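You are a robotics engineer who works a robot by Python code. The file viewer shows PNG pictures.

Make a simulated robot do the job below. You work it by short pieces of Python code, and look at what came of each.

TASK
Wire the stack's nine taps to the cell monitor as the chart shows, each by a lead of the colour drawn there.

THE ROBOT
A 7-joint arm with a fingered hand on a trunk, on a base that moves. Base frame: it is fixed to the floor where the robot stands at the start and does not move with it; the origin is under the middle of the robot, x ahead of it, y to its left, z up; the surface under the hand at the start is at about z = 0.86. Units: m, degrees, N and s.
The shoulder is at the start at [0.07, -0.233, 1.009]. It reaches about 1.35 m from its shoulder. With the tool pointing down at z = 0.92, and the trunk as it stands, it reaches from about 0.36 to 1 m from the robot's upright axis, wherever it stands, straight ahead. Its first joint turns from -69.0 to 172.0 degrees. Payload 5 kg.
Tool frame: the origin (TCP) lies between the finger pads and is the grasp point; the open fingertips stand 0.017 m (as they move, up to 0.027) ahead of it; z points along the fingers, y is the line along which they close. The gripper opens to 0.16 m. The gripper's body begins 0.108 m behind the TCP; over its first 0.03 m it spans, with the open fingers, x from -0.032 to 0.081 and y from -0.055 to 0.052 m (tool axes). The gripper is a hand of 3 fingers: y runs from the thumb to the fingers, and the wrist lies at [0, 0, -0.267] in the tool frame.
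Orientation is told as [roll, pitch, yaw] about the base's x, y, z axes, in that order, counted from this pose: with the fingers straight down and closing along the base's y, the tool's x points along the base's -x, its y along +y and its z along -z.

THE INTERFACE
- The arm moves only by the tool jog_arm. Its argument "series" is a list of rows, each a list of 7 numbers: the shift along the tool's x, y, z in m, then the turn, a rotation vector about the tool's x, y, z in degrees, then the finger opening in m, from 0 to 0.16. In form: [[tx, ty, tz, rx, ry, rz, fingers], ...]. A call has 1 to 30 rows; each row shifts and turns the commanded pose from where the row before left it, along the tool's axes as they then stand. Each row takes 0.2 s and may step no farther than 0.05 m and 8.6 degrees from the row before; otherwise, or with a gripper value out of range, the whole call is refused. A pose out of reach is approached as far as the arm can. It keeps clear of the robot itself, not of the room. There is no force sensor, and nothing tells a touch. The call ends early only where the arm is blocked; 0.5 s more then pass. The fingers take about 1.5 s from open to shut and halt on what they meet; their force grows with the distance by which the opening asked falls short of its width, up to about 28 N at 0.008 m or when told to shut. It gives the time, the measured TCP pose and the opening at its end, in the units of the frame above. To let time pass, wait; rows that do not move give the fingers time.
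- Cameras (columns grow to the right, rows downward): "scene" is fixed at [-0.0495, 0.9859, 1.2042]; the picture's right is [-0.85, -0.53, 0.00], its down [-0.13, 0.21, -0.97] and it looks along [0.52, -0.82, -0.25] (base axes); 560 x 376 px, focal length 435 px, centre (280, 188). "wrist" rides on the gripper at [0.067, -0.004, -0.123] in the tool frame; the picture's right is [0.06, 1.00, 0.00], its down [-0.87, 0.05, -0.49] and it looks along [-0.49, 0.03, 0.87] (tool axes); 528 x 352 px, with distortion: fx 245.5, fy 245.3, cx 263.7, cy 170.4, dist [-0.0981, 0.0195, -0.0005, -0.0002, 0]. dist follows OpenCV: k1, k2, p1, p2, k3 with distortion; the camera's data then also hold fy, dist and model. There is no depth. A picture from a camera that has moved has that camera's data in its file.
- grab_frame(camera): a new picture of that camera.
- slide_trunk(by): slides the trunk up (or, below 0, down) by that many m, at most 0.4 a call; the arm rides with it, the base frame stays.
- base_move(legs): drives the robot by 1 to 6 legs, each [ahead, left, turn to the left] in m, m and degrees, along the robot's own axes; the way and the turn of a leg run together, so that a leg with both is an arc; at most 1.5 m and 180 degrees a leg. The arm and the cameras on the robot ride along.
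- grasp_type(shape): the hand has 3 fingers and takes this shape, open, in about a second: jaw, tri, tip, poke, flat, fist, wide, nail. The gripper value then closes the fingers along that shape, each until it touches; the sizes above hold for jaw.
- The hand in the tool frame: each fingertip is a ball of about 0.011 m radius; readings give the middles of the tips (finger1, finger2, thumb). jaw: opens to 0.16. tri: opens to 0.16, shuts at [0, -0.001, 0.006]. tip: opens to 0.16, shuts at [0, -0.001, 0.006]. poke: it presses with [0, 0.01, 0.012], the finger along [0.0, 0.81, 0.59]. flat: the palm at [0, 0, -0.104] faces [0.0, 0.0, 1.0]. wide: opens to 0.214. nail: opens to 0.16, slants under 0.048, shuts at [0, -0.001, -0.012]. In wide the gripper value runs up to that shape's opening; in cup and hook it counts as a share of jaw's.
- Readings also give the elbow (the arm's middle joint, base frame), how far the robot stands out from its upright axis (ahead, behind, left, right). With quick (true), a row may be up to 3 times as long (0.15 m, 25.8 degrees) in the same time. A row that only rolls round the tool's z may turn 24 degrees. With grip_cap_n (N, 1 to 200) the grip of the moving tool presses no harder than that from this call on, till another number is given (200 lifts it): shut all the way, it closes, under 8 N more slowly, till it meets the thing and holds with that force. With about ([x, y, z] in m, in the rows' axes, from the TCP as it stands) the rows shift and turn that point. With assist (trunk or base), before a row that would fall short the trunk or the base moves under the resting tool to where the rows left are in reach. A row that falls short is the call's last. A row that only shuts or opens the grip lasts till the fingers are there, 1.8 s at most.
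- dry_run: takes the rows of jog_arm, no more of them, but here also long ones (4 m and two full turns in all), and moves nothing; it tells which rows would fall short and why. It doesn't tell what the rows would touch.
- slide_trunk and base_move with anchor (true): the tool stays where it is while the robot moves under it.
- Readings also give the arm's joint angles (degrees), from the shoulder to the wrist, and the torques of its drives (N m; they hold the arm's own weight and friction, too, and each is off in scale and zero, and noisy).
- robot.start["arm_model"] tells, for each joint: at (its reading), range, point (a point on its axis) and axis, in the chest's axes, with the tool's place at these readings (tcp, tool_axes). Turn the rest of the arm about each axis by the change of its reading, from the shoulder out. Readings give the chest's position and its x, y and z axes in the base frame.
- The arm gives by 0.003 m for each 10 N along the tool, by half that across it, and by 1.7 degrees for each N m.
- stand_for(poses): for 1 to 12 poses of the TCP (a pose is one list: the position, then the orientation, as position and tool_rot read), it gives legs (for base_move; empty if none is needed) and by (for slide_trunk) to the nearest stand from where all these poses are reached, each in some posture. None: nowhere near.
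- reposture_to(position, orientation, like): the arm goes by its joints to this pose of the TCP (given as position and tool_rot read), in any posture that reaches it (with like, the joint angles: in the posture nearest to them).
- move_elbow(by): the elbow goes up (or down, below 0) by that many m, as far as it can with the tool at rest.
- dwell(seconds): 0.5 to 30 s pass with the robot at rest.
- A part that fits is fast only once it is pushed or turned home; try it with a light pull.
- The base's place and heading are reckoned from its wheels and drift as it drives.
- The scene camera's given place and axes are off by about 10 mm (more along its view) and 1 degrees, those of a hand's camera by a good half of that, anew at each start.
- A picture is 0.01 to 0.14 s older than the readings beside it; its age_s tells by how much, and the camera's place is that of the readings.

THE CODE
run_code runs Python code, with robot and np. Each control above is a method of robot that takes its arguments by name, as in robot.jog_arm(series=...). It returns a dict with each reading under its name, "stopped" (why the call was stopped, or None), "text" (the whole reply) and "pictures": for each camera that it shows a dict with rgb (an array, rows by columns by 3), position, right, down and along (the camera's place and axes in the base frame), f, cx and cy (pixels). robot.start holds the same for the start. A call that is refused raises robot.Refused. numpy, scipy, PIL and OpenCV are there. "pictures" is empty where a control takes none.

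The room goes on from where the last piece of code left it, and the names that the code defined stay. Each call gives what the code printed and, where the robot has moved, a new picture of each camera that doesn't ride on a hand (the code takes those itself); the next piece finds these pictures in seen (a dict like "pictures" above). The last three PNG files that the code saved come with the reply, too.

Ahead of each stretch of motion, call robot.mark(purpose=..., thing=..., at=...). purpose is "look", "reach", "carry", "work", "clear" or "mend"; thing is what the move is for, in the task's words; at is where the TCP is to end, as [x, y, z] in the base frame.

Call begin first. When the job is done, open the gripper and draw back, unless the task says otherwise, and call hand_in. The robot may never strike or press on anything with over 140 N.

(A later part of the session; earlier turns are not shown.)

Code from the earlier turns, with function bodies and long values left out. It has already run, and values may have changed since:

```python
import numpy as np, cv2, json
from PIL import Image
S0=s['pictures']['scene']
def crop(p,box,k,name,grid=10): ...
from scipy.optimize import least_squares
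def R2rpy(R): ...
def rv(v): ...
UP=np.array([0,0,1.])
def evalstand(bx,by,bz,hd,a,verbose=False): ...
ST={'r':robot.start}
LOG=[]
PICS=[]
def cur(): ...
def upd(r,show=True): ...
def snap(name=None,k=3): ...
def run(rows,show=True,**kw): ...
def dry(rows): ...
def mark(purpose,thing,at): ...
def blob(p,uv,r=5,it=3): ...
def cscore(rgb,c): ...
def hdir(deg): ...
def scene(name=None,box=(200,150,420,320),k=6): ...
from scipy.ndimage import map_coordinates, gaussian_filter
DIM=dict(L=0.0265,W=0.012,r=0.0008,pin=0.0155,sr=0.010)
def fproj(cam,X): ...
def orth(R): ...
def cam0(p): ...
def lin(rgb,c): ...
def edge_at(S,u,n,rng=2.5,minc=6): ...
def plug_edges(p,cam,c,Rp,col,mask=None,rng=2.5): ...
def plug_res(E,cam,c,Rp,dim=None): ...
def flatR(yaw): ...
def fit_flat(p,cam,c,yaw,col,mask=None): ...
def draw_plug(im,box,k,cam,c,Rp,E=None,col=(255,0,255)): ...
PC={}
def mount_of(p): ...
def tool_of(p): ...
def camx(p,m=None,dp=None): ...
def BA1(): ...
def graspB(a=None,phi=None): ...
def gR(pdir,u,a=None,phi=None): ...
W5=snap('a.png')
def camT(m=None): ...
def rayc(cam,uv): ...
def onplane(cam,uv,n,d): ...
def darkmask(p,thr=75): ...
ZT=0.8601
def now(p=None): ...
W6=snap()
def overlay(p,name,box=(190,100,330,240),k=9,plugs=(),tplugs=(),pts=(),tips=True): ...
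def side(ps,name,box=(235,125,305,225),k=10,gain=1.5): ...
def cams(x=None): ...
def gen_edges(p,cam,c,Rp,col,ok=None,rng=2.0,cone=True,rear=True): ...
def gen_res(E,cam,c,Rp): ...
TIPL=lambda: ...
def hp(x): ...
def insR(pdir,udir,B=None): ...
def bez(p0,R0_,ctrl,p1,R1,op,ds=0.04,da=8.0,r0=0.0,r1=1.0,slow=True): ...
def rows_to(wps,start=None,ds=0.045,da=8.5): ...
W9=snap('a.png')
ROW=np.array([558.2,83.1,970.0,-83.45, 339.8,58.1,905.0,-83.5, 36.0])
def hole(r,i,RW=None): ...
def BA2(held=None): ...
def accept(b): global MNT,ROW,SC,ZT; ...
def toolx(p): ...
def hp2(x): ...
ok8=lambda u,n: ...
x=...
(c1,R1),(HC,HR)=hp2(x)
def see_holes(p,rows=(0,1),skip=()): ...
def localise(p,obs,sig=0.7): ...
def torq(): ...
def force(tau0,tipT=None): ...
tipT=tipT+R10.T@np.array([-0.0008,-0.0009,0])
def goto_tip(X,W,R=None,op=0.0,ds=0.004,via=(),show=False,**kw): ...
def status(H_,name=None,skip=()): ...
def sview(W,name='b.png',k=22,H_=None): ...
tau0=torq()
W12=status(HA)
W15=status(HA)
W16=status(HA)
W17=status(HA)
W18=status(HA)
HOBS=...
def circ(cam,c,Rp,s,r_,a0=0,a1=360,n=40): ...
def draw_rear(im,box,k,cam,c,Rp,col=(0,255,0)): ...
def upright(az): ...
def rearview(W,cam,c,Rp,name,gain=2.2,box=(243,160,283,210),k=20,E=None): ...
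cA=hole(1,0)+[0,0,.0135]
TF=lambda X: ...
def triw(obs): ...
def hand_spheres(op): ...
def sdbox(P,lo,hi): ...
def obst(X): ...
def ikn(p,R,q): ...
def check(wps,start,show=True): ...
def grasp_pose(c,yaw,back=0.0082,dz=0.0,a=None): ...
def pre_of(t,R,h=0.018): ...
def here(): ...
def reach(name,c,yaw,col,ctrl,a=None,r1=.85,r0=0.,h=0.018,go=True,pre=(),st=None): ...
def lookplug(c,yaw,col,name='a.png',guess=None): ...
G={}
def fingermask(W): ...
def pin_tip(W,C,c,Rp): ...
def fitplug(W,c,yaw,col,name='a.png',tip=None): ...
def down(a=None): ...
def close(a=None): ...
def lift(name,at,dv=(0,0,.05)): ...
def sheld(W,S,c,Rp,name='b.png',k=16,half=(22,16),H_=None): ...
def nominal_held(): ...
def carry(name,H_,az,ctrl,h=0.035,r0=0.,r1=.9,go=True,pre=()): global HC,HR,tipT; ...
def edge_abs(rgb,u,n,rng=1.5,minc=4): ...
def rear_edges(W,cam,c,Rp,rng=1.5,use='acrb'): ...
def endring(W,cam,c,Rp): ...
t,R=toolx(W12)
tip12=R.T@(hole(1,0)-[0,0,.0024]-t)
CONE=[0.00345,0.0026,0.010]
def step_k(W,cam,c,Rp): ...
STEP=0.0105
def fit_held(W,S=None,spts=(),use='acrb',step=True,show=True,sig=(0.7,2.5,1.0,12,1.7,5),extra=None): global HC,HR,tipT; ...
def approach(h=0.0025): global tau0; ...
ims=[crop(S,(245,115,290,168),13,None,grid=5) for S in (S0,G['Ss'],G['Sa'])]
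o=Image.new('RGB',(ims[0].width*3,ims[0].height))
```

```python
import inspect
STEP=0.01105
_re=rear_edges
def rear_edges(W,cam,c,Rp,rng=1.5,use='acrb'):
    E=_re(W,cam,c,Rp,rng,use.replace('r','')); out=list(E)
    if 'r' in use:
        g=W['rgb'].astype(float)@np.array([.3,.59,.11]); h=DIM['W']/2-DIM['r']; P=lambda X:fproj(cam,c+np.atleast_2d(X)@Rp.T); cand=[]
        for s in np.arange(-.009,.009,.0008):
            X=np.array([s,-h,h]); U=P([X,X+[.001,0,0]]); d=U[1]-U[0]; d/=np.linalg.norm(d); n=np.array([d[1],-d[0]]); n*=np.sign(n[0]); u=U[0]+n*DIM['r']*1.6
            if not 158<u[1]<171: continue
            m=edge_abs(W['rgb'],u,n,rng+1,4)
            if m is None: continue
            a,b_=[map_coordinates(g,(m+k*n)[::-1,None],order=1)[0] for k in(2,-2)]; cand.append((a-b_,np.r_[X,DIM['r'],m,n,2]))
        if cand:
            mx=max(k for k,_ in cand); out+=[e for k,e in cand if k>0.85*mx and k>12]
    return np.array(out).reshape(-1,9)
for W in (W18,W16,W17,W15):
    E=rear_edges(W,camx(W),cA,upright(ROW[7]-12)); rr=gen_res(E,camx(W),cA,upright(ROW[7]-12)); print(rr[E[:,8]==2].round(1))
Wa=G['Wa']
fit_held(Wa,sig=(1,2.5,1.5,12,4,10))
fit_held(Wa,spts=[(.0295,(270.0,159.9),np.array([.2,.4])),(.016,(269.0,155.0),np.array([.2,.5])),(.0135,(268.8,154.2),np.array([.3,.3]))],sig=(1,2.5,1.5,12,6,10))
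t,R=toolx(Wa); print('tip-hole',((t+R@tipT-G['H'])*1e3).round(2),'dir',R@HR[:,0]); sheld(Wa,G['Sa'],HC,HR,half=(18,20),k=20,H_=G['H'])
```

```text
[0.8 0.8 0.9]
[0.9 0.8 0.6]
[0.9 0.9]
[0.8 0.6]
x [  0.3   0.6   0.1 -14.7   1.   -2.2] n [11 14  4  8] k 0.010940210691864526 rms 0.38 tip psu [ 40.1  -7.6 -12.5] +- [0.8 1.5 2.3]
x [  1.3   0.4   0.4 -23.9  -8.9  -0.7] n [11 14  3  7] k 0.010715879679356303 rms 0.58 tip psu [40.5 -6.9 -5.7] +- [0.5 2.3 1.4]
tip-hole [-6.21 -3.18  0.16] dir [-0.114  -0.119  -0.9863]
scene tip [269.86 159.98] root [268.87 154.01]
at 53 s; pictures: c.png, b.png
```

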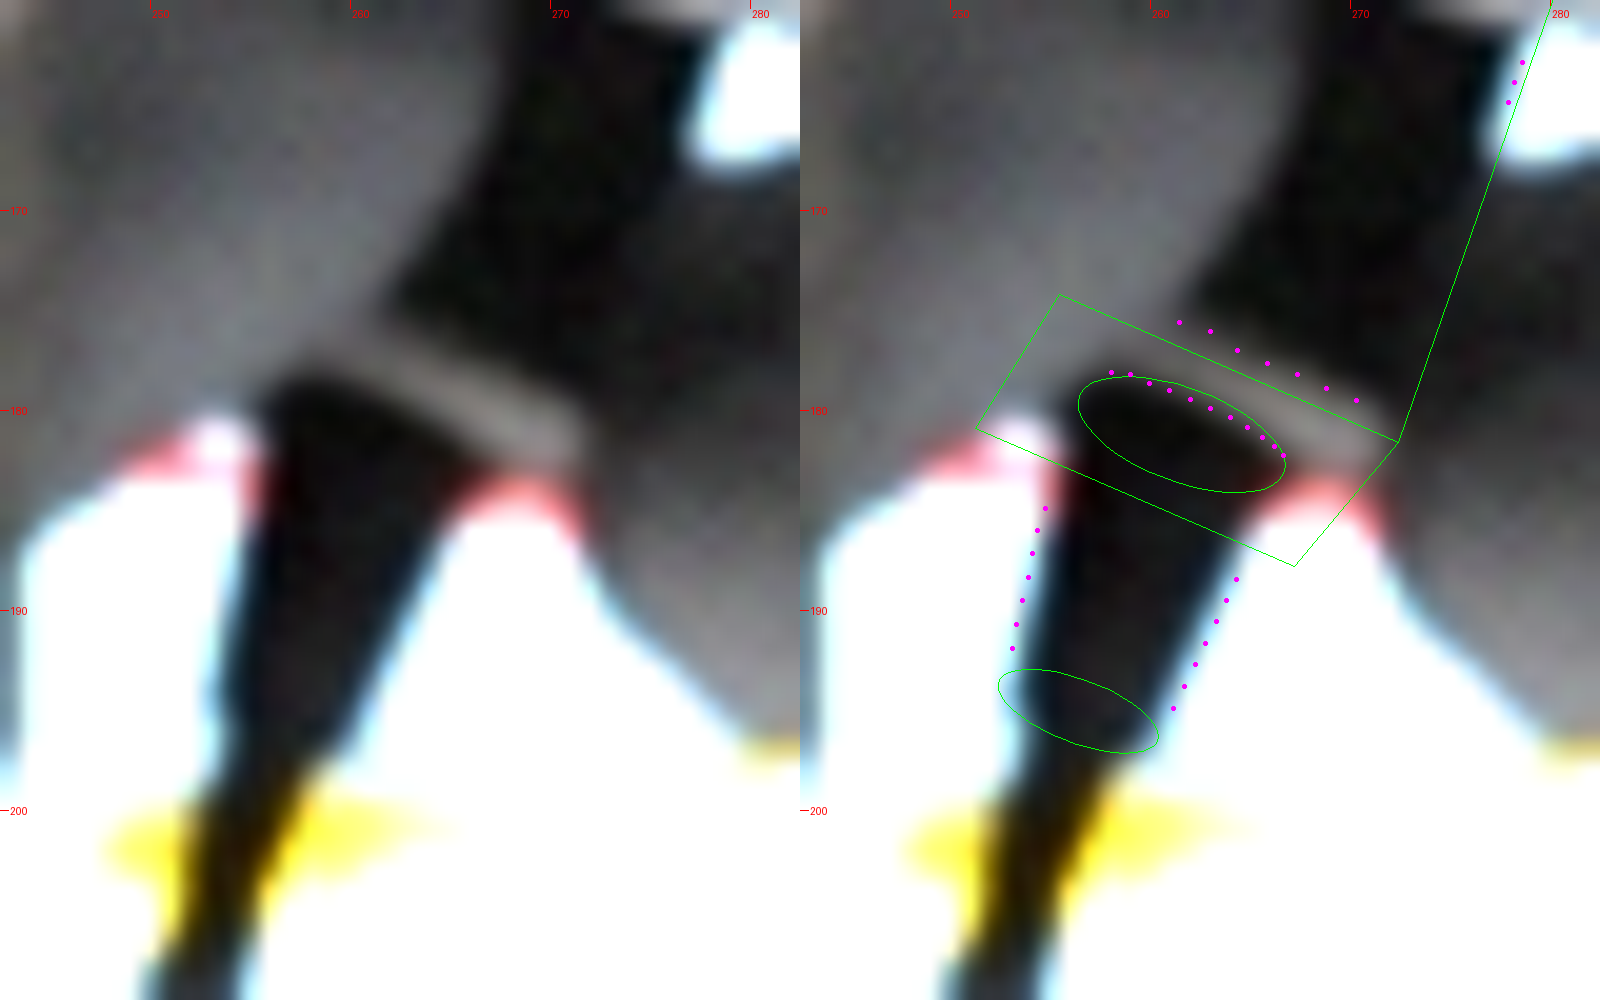

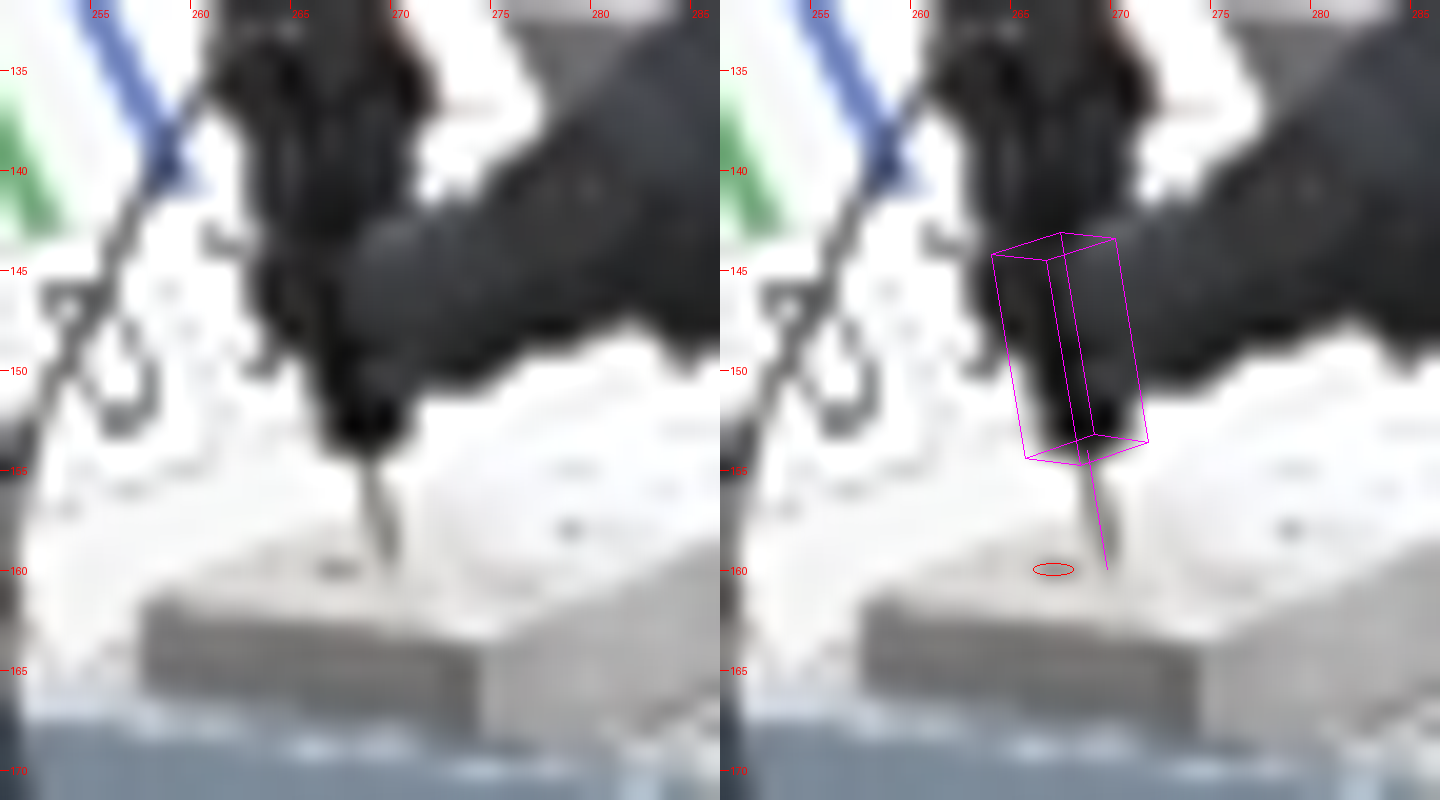

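```python
_re2=rear_edges
def rear_edges(W,cam,c,Rp,rng=1.5,use='acrb'):
    E=_re2(W,cam,c,Rp,rng,use); E[E[:,8]==2,3]-=0.00045; return E
_fh=fit_held
SPT=[(.0295,(270.0,159.9),np.array([.2,.4])),(.016,(269.0,155.0),np.array([.2,.5])),(.0135,(268.8,154.2),np.array([.3,.3]))]
fit_held(Wa,spts=SPT,sig=(1,2.5,1.5,8,6,10),step=False,show=False)
t,R=toolx(Wa); print('tip-hole',((t+R@tipT-G['H'])*1e3).round(2),'dir',R@HR[:,0])
def adjust(h=0.002,lift=0.0,spts=None,rot=True,refit=True,**kw):
    t,R=here(); Ri=insR(HR[:,0],hdir(G['az'])) if rot else R; H_=G['H']; pS=H_+[0,0,h]-Ri@tipT
    wps=([(t+[0,0,lift],R,0.0)] if lift else [])+[(pS,Ri,0.0,.005)]
    run(rows_to(wps,start=(t,R),da=5),False); return look_ins(refit,**kw)
def look_ins(refit=True,**kw):
    H_=G['H']; W=snap(); ob=see_holes(W); localise(W,ob); S=scene(); Wp=G['Wa']; G['Wa'],G['Sa']=W,S
    t,R=toolx(W); print('tip-hole',((t+R@tipT-H_)*1e3).round(2),'F',force(tau0,tipT).round(1),'tips y',np.array(ST['r']['fingertips'])[:,1]); sheld(W,S,HC,HR,half=(14,18),k=22,H_=H_); print('scene hole',fproj(cams(),H_)[0].round(2))
    side([Wp,W],'c.png',box=(240,150,290,215),k=12,gain=3 if G['col']=='K' else 1.8); return W
adjust(0.0025,lift=0.002);
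```

```text
x [ 1.4  0.6  0.5 -7.1 -9.9  0.9] n [11 14  4  8] k None rms 0.53 tip psu [40.5 -5.6 -5. ] +- [0.5 1.4 1. ]
tip-hole [-5.41 -4.39  0.18] dir [-0.0982 -0.1469 -0.9843]
holes [(0, 1), (0, 2)] dp [-0.42  0.46 -1.52 -0.01  0.   -0.  ] res 1.2
tip-hole [ 1.27 -0.93  4.17] F [-1.4 -3.4  0.9] tips y [ 0.0021  0.0134 -0.0101]
scene tip [266.97 158.27] root [266.99 152.17]
scene hole [267.18 159.97]
at 54 s; pictures: scene, b.png, c.png
```

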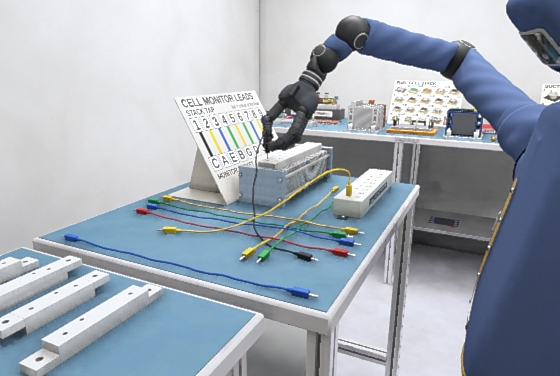

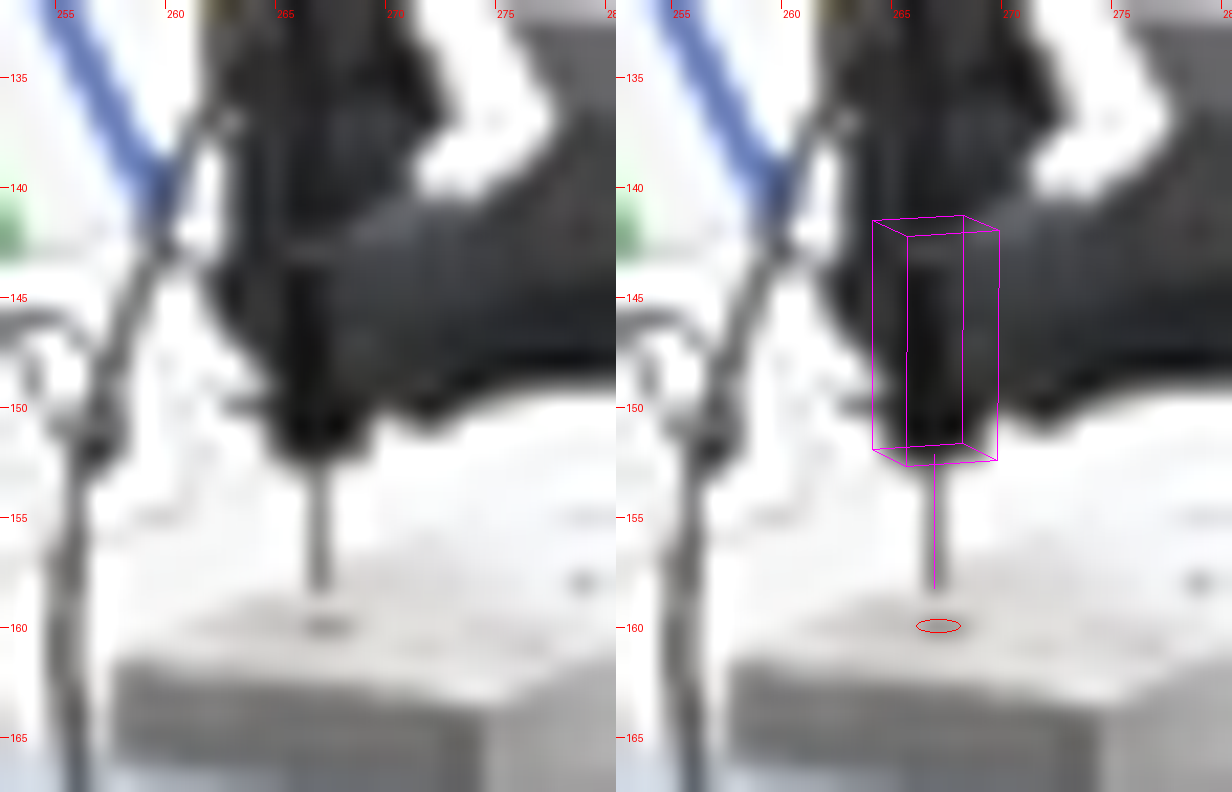

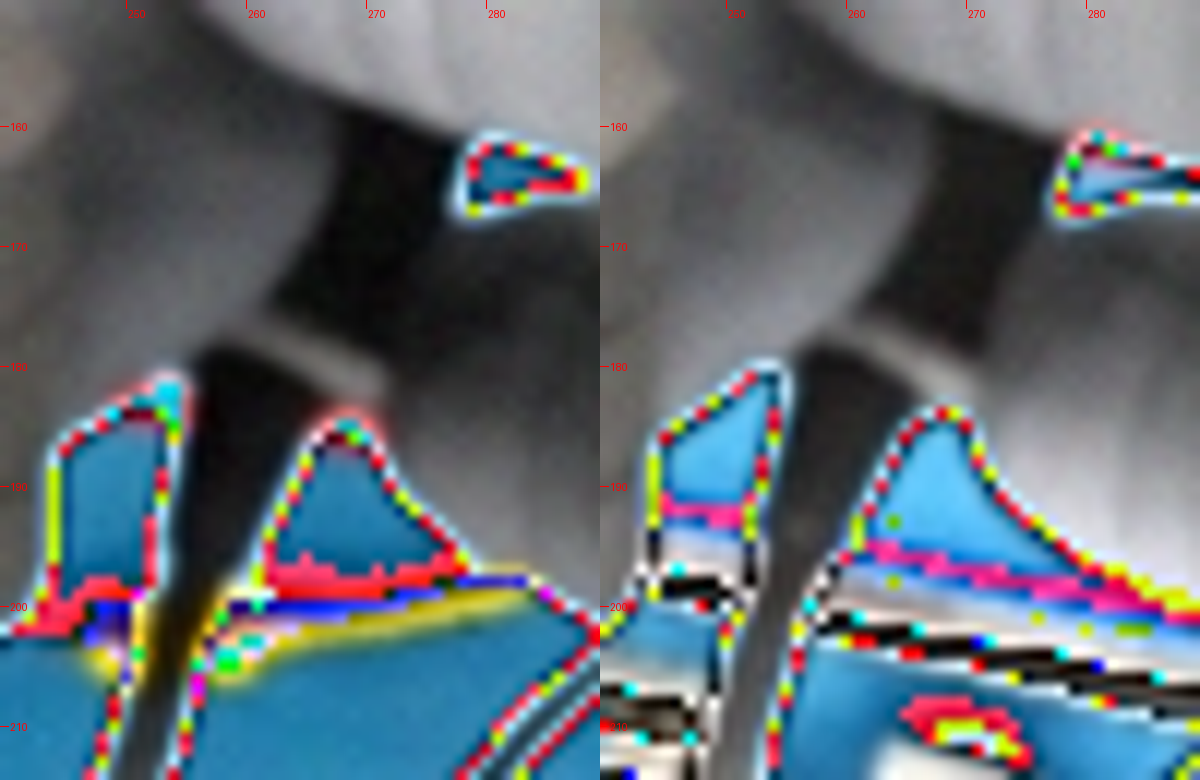

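```python
def side(ps,name,box=(235,125,305,225),k=10,gain=1.5):
    ims=[crop((255*np.clip(p['rgb'].astype(float)*gain/255,0,1)**0.8).astype(np.uint8),box,k,None) for p in ps]
    o=Image.new('RGB',(sum(i.width for i in ims),ims[0].height)); x=0
    for i in ims: o.paste(i,(x,0)); x+=i.width
    o.save(name)
def err():
    t,R=here(); return t+R@tipT-G['H']
def enter(name,depth=0.003):
    global tau0
    H_=G['H']; t,R=here(); mark('work',name,H_-R@tipT-[0,0,.016])
    if np.linalg.norm(err()[:2])>0.0006 or err()[2]>0.002:
        run(rows_to([(H_+[0,0,.0012]-R@tipT,R,0.0,.003)],start=(t,R)),False); W=snap(); localise(W,see_holes(W)); print('mouth',(err()*1e3).round(2))
    tau0=torq(); t,R=here(); e=err(); tgt=H_-R@tipT; 
    wps=([(np.r_[tgt[:2],t[2]-0.0003],R,0.0)] if np.linalg.norm(e[:2])>0.0006 else [])+[(tgt-[0,0,depth],R,0.0,.002)]
    run(rows_to(wps,start=(t,R)),False); return look_ins()
enter('black lead, plug into tap 1');
```

```text
holes [(0, 1), (0, 2)] dp [ 0.24 -0.47 -0.34  0.   -0.   -0.  ] res 0.2
mouth [-0.62 -0.88  0.79]
holes [(0, 1), (0, 2)] dp [-1.15  0.21 -0.05 -0.    0.01  0.01] res 0.5
tip-hole [-0.36  0.79 -1.67] F [ 0.4 -0.3  2.8] tips y [ 0.0021  0.0134 -0.0101]
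scene tip [267.12 160.67] root [267.16 154.58]
scene hole [267.18 159.97]
at 56 s; pictures: scene, b.png, c.png
```

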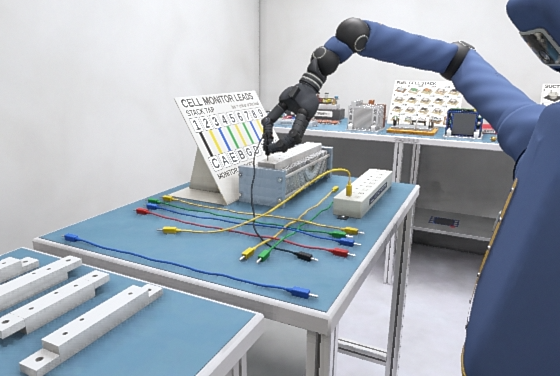

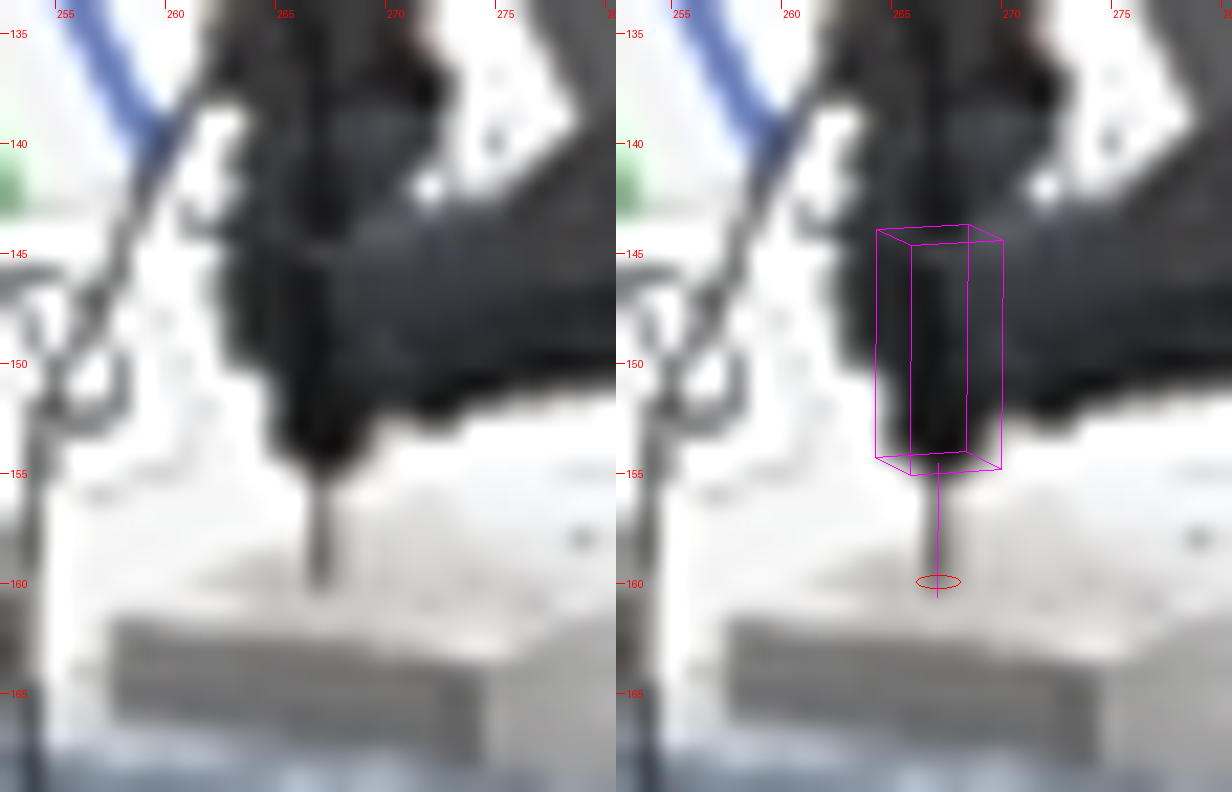

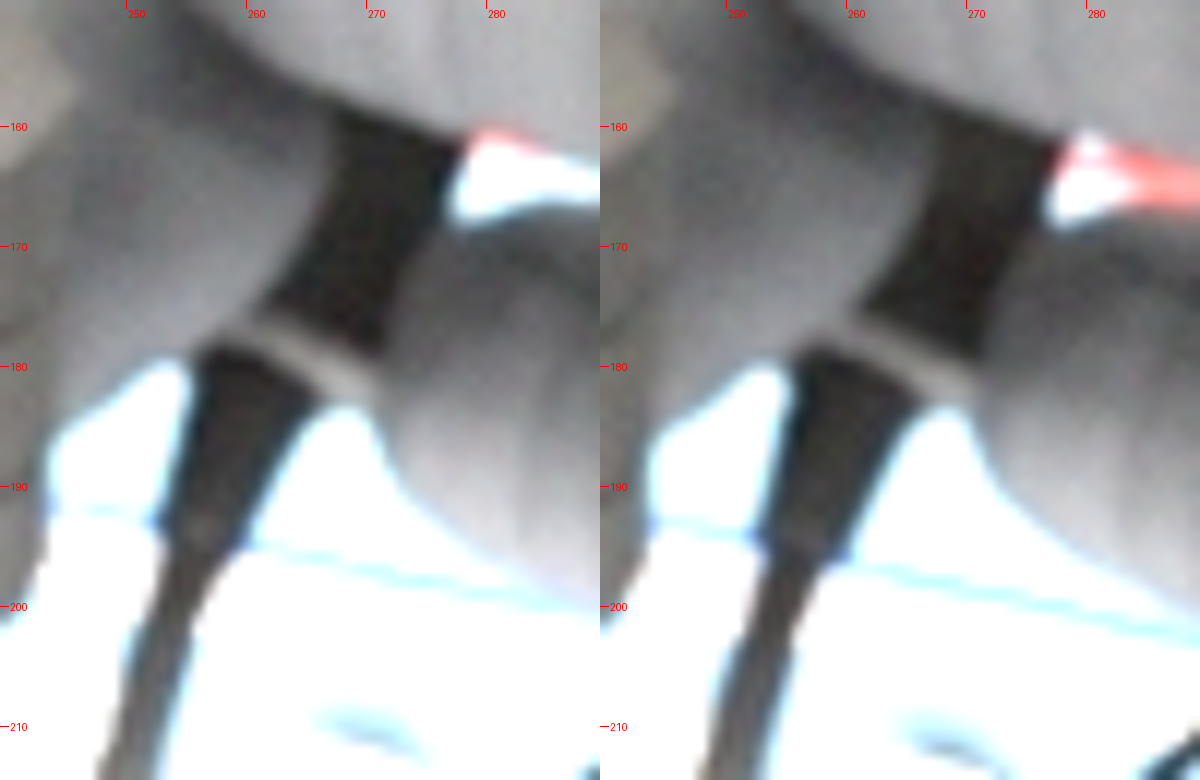

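```python
def nudge(dv,ds=0.002,look=True):
    t,R=here(); run(rows_to([(t+np.array(dv)/1e3,R,0.0,ds)],start=(t,R)),False); return look_ins() if look else None
nudge([0.1,-0.4,-3]);
```

```text
holes [(0, 1), (0, 2)] dp [-0.39  1.27  0.72 -0.01  0.    0.01] res 0.4
tip-hole [ 0.07 -0.06 -4.53] F [ 0.7 -0.3  2.9] tips y [-0.0003  0.0134 -0.0101]
scene tip [267.17 161.68] root [267.2 155.6]
scene hole [267.18 159.97]
at 57 s; pictures: scene, b.png, c.png
```

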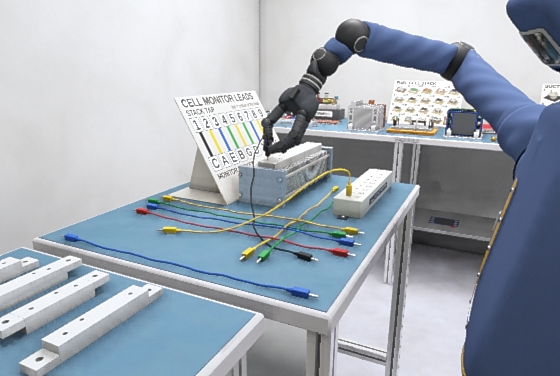

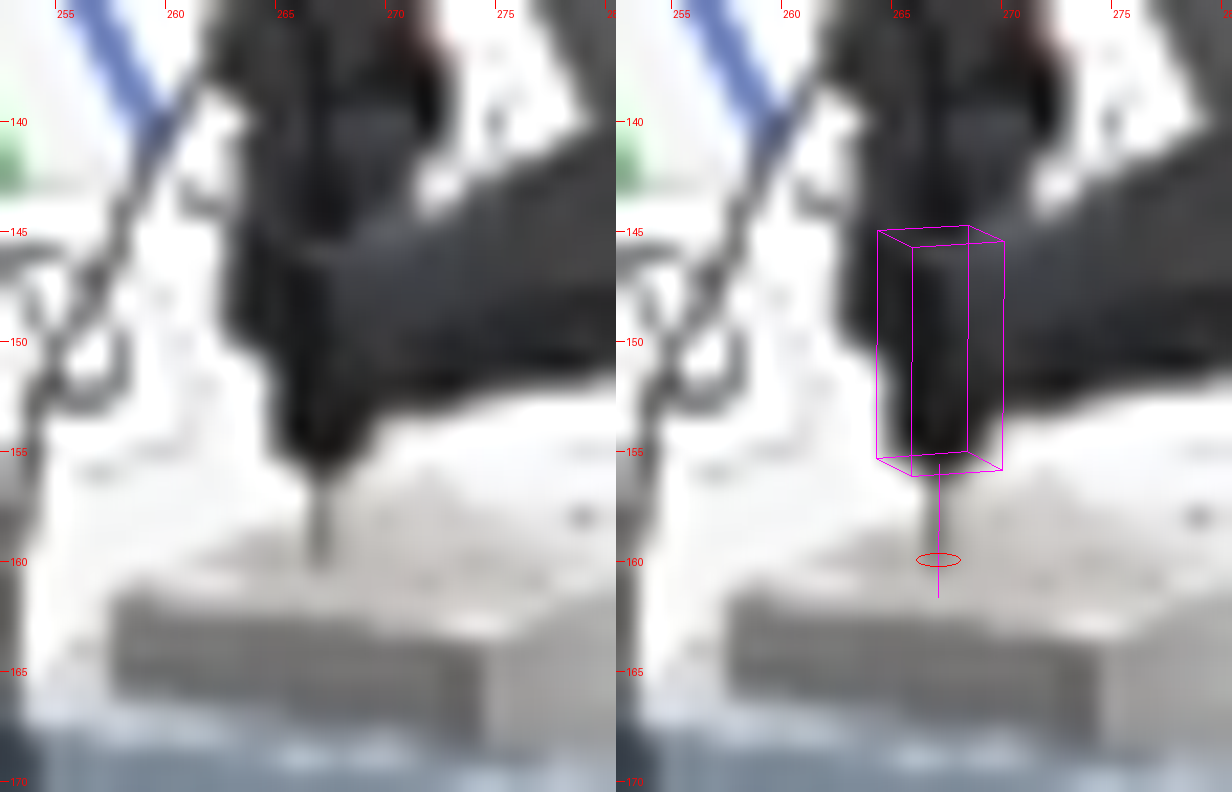

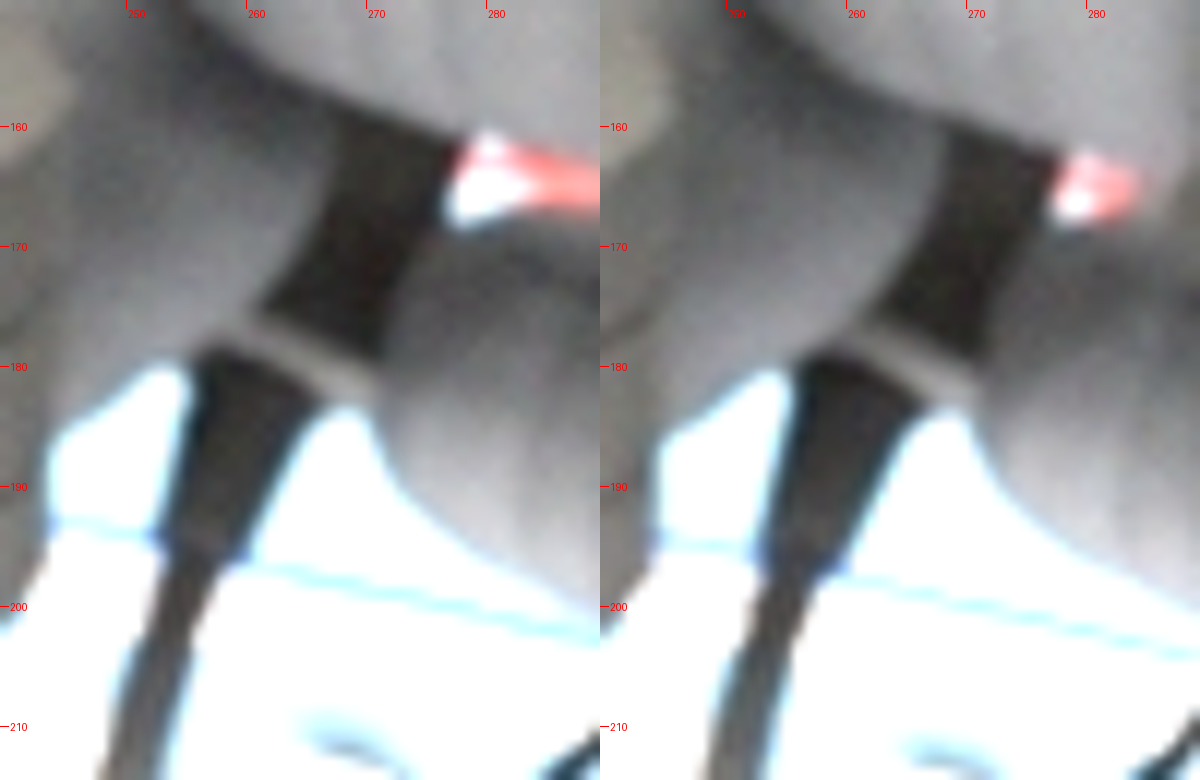

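```python
def holeuv(W):
    r_,i=G['ri']; out=[]
    for j in (1,2):
        if i+j<9:
            try: out.append(blob(W,fproj(camx(W),hole(r_,i+j))[0],5 if j==1 else 7))
            except Exception: pass
    return np.array(out)
def press(total=None):
    e=err(); F=force(tau0,tipT)[2]; d=total or (16+e[2]*1e3)+(16-max(F,0))/2.0
    W1_=nudge([0,0,-d],ds=.003); print('cmd',round(d,1)); W2_=nudge([0,0,-2.]); print('holes moved',(holeuv(W2_)-holeuv(W1_)).ravel().round(2))
G['ri']=(0,0); press()
```

```text
holes [(0, 2)] dp [ 0.37 -0.29 -0.08 -0.   -0.    0.  ] res 0.0
tip-hole [ -0.04   0.04 -17.06] F [ 2.8 -1.4 19. ] tips y [-0.0017  0.0128 -0.0099]
scene tip [267.18 166.42] root [267.24 160.37]
scene hole [267.18 159.97]
cmd 18.0
holes [(0, 2)] dp [-0.56  0.6   0.26 -0.    0.   -0.  ] res 0.1
tip-hole [ -0.07  -0.14 -17.12] F [ 3.9  1.7 25.8] tips y [-0.0011  0.0129 -0.0099]
scene tip [267.23 166.43] root [267.32 160.38]
scene hole [267.18 159.97]
holes moved [-0.23  0.51 -0.38  0.65]
at 59 s; pictures: scene, b.png, c.png
```

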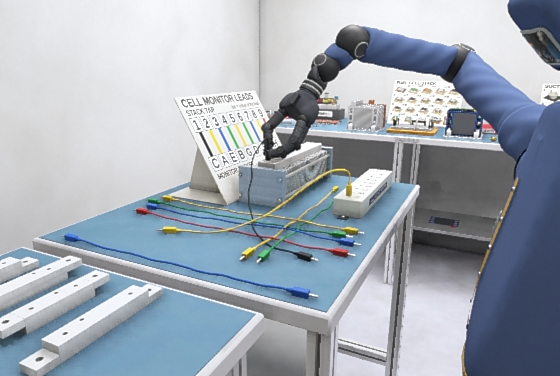

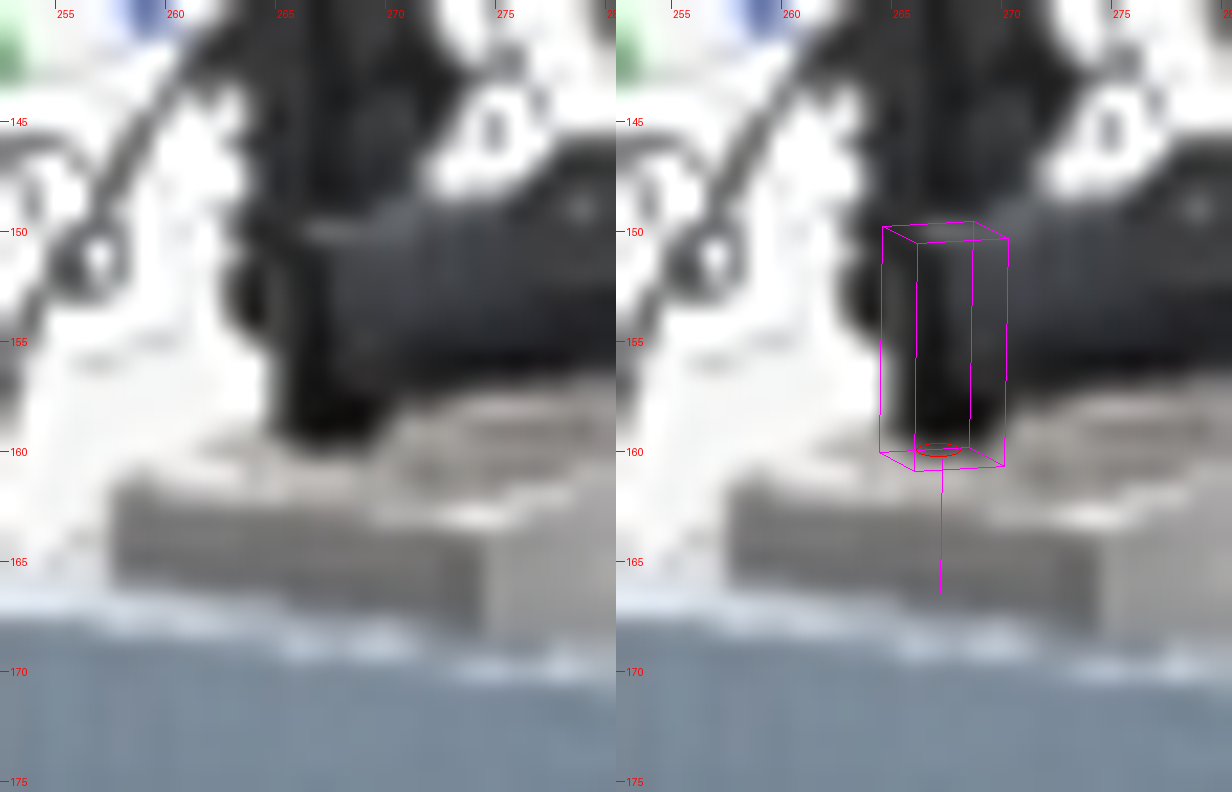

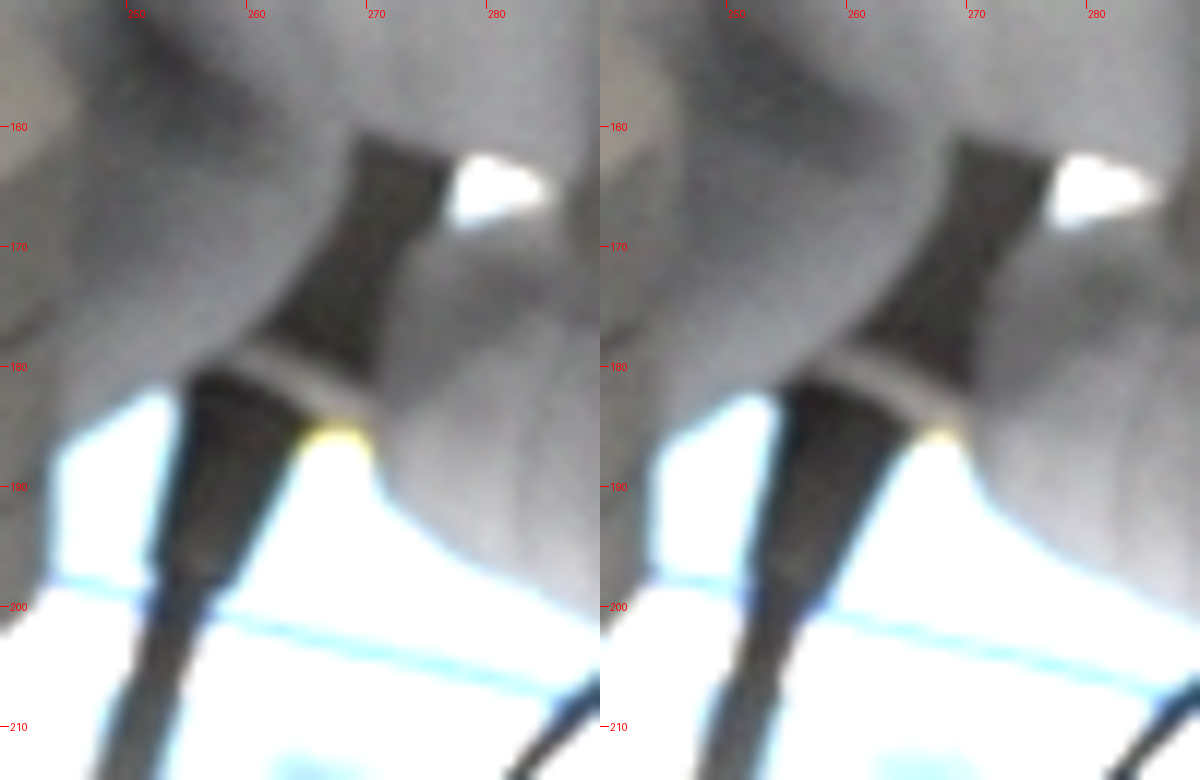

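```python
def pull():
    F=force(tau0,tipT)[2]; W1_=G['Wa']; W2_=nudge([0,0,(F+3.5)/2.7],ds=.004); print('holes moved',(holeuv(W2_)-holeuv(W1_)).ravel().round(2))
    def rootuv(W):
        E=rear_edges(W,camT(),HC,HR,3.5,'ab'); return (gen_res(E,camT(),HC,HR)*-E[:,7]).mean()
    print('plug moved v',round(rootuv(W2_)-rootuv(W1_),2))
pull()
def from_scene(rear,tip):
    a,b_=onplane(cams(),[rear,tip],UP,ZT+.0057); d=b_-a; print('len',np.linalg.norm(d).round(4)); d/=np.linalg.norm(d); return (a+b_)/2-d*.008,np.degrees(np.arctan2(d[1],d[0]))
S=scene('a.png',(130,190,230,260),14)
```

```text
holes [(0, 2)] dp [-0.53 -1.01 -0.99  0.01  0.   -0.01] res 0.2
tip-hole [  0.19  -0.26 -15.95] F [ 1.  -1.6  0.7] tips y [-0.0011  0.0136 -0.0088]
scene tip [267.17 165.97] root [267.19 159.92]
scene hole [267.18 159.97]
holes moved [ 1.44 -1.5   2.14 -1.76]
plug moved v -1.54
at 60 s; pictures: scene, b.png, c.png, a.png
```

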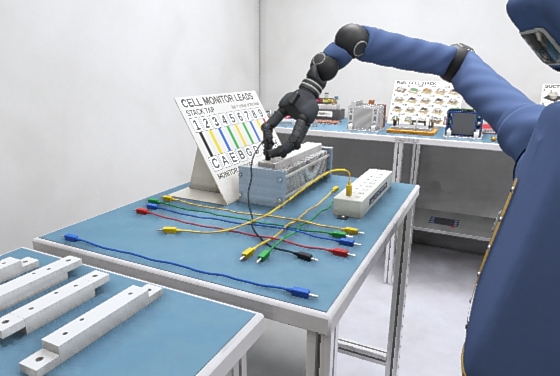

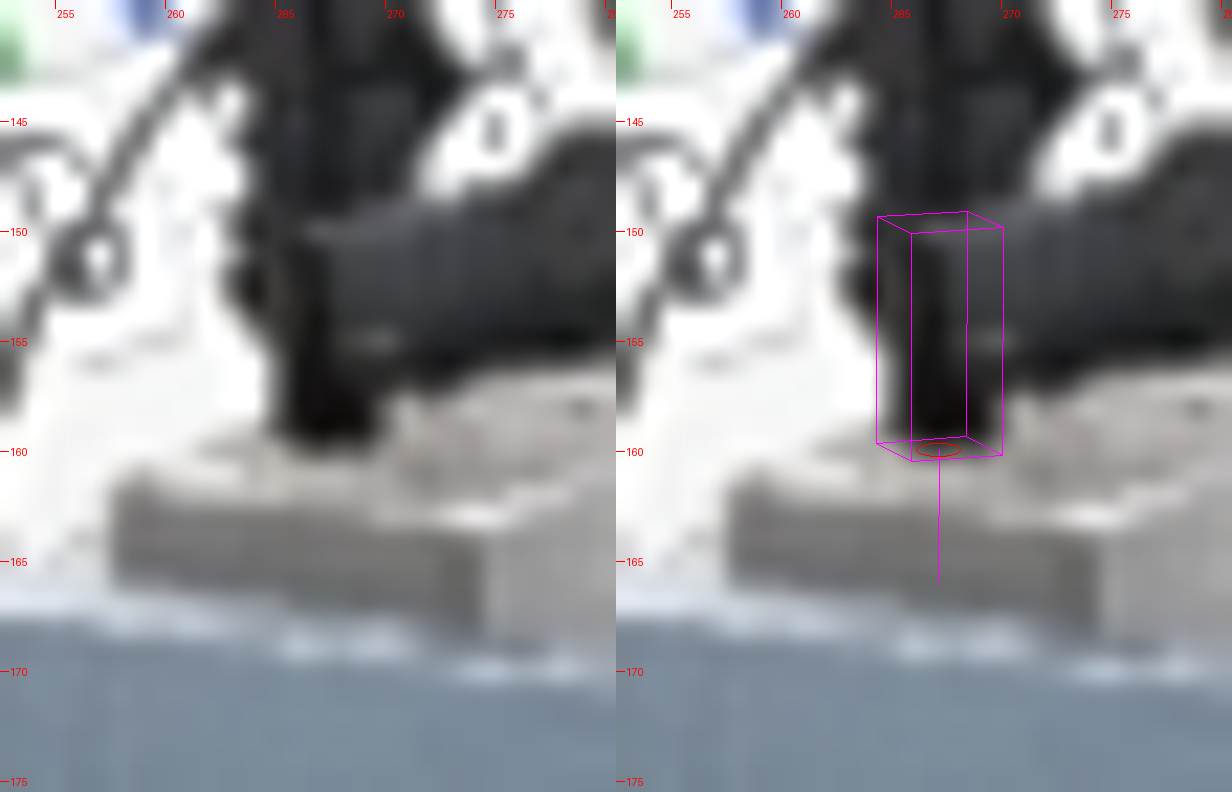

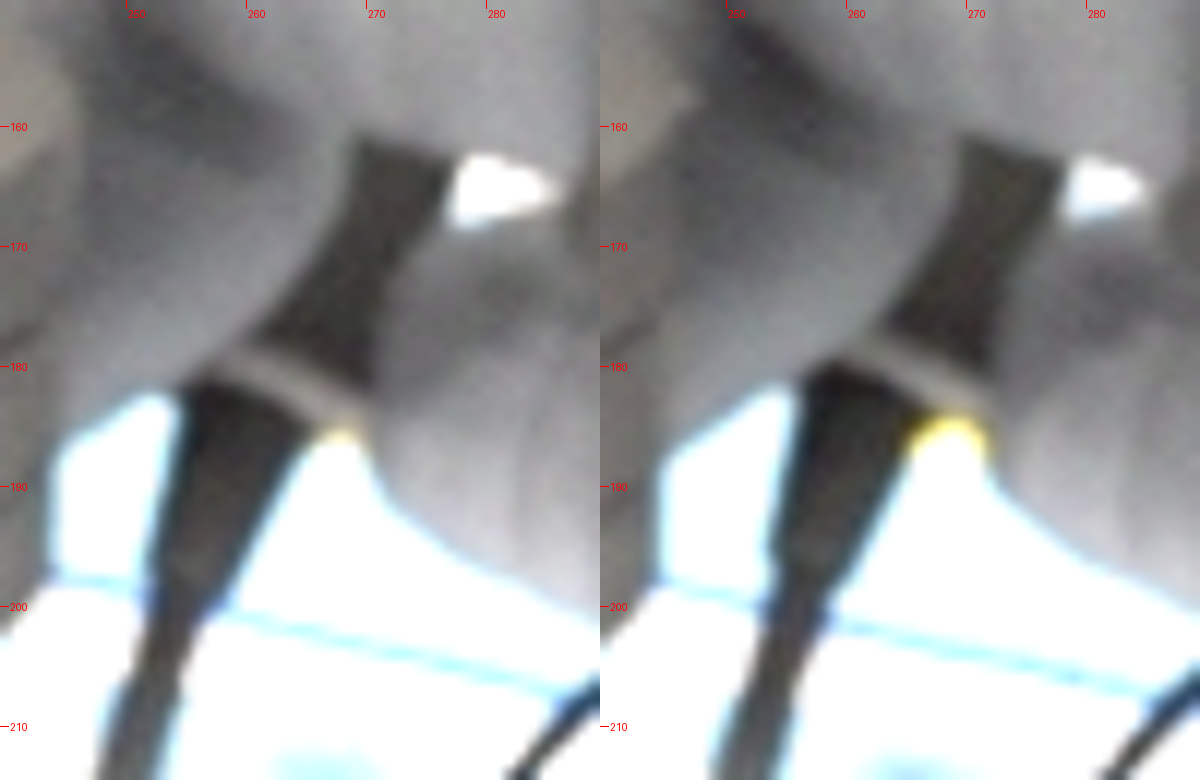

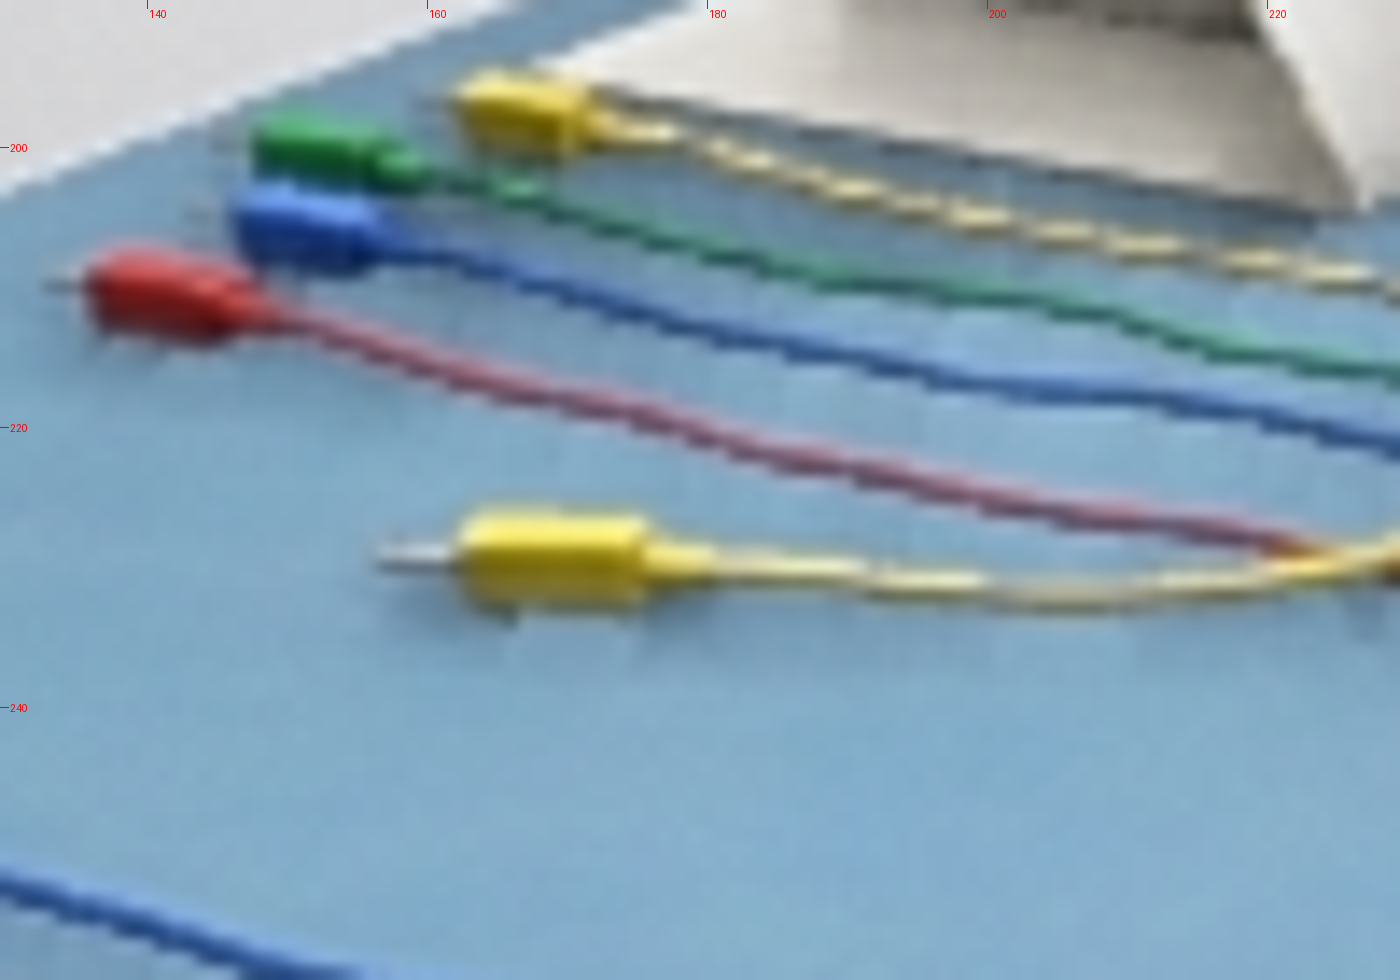

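```python
def pull(d=None):
    F=force(tau0,tipT)[2]; W1_=G['Wa']; W2_=nudge([0,0,d or (F+4)/2.45],ds=.004); print('holes moved',(holeuv(W2_)-holeuv(W1_)).ravel().round(2))
    def rootuv(W):
        E=rear_edges(W,camT(),HC,HR,4.5,'ab'); return (gen_res(E,camT(),HC,HR)*-E[:,7]).mean()
    print('plug moved v',round(rootuv(W2_)-rootuv(W1_),2))
pull(2.0)
def release_wps():
    t,R=here(); ud=hdir(G['az']); t1=t-[0,0,.001]
    return [(t1,R,0.019)]+bez(t1,R,[t1+ud*0.016+[0,0,.008]],t1+ud*0.028+[0,0,.05],R,0.019,ds=0.03,slow=False)
cY,yY=from_scene((175.3,229.4),(156.3,229.3)); print(cY,yY)
reach('yellow lead, free plug',cY,yY,'Y',lambda a,b:[a+[0,0,.09],b+[-.05,-.03,.22]],pre=release_wps(),go=False)
pg,Rg=grasp_pose(cY,yY); print(check([(pg,Rg,.014)],(pg+[0,0,.01],Rg)))
```

```text
holes [(0, 2)] dp [ 1.2   0.15  0.57 -0.01 -0.01  0.01] res 0.2
tip-hole [ -0.28  -0.05 -15.53] F [ 2.2 -0.8 -5.4] tips y [-0.0019  0.0142 -0.0088]
scene tip [267.28 165.85] root [267.29 159.8 ]
scene hole [267.18 159.97]
holes moved [-0.58 -1.45 -0.61 -1.76]
plug moved v -0.3
len 0.0404
[0.6044 0.3852 0.8663] 32.76627306777693
{'stack': (-0.007, 'f1'), 'mon': (0.136, 'f1P'), 'chart': (0.092, 'th'), 'table': (0.019, 'thP')} ik 0.0 [ 116.   14. -107.  124.  -50.  -48. -137.]
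26 every row is in reach
{'stack': (0.126, 'j6'), 'mon': (0.141, 'j6'), 'chart': (0.131, 'f2P'), 'table': (0.001, 'thP')} ik 0.0 [ 123.   10. -118.  123.  -38.  -47. -135.]
({'stack': (0.126, 'j6'), 'mon': (0.141, 'j6'), 'chart': (0.131, 'f2P'), 'table': (0.001, 'thP')}, np.float64(9.533183517433751e-12), array([ 2.1514,  0.1735, -2.0601,  2.1536, -0.6625, -0.8175, -2.3636]))
at 60 s; pictures: scene, b.png, c.png
```

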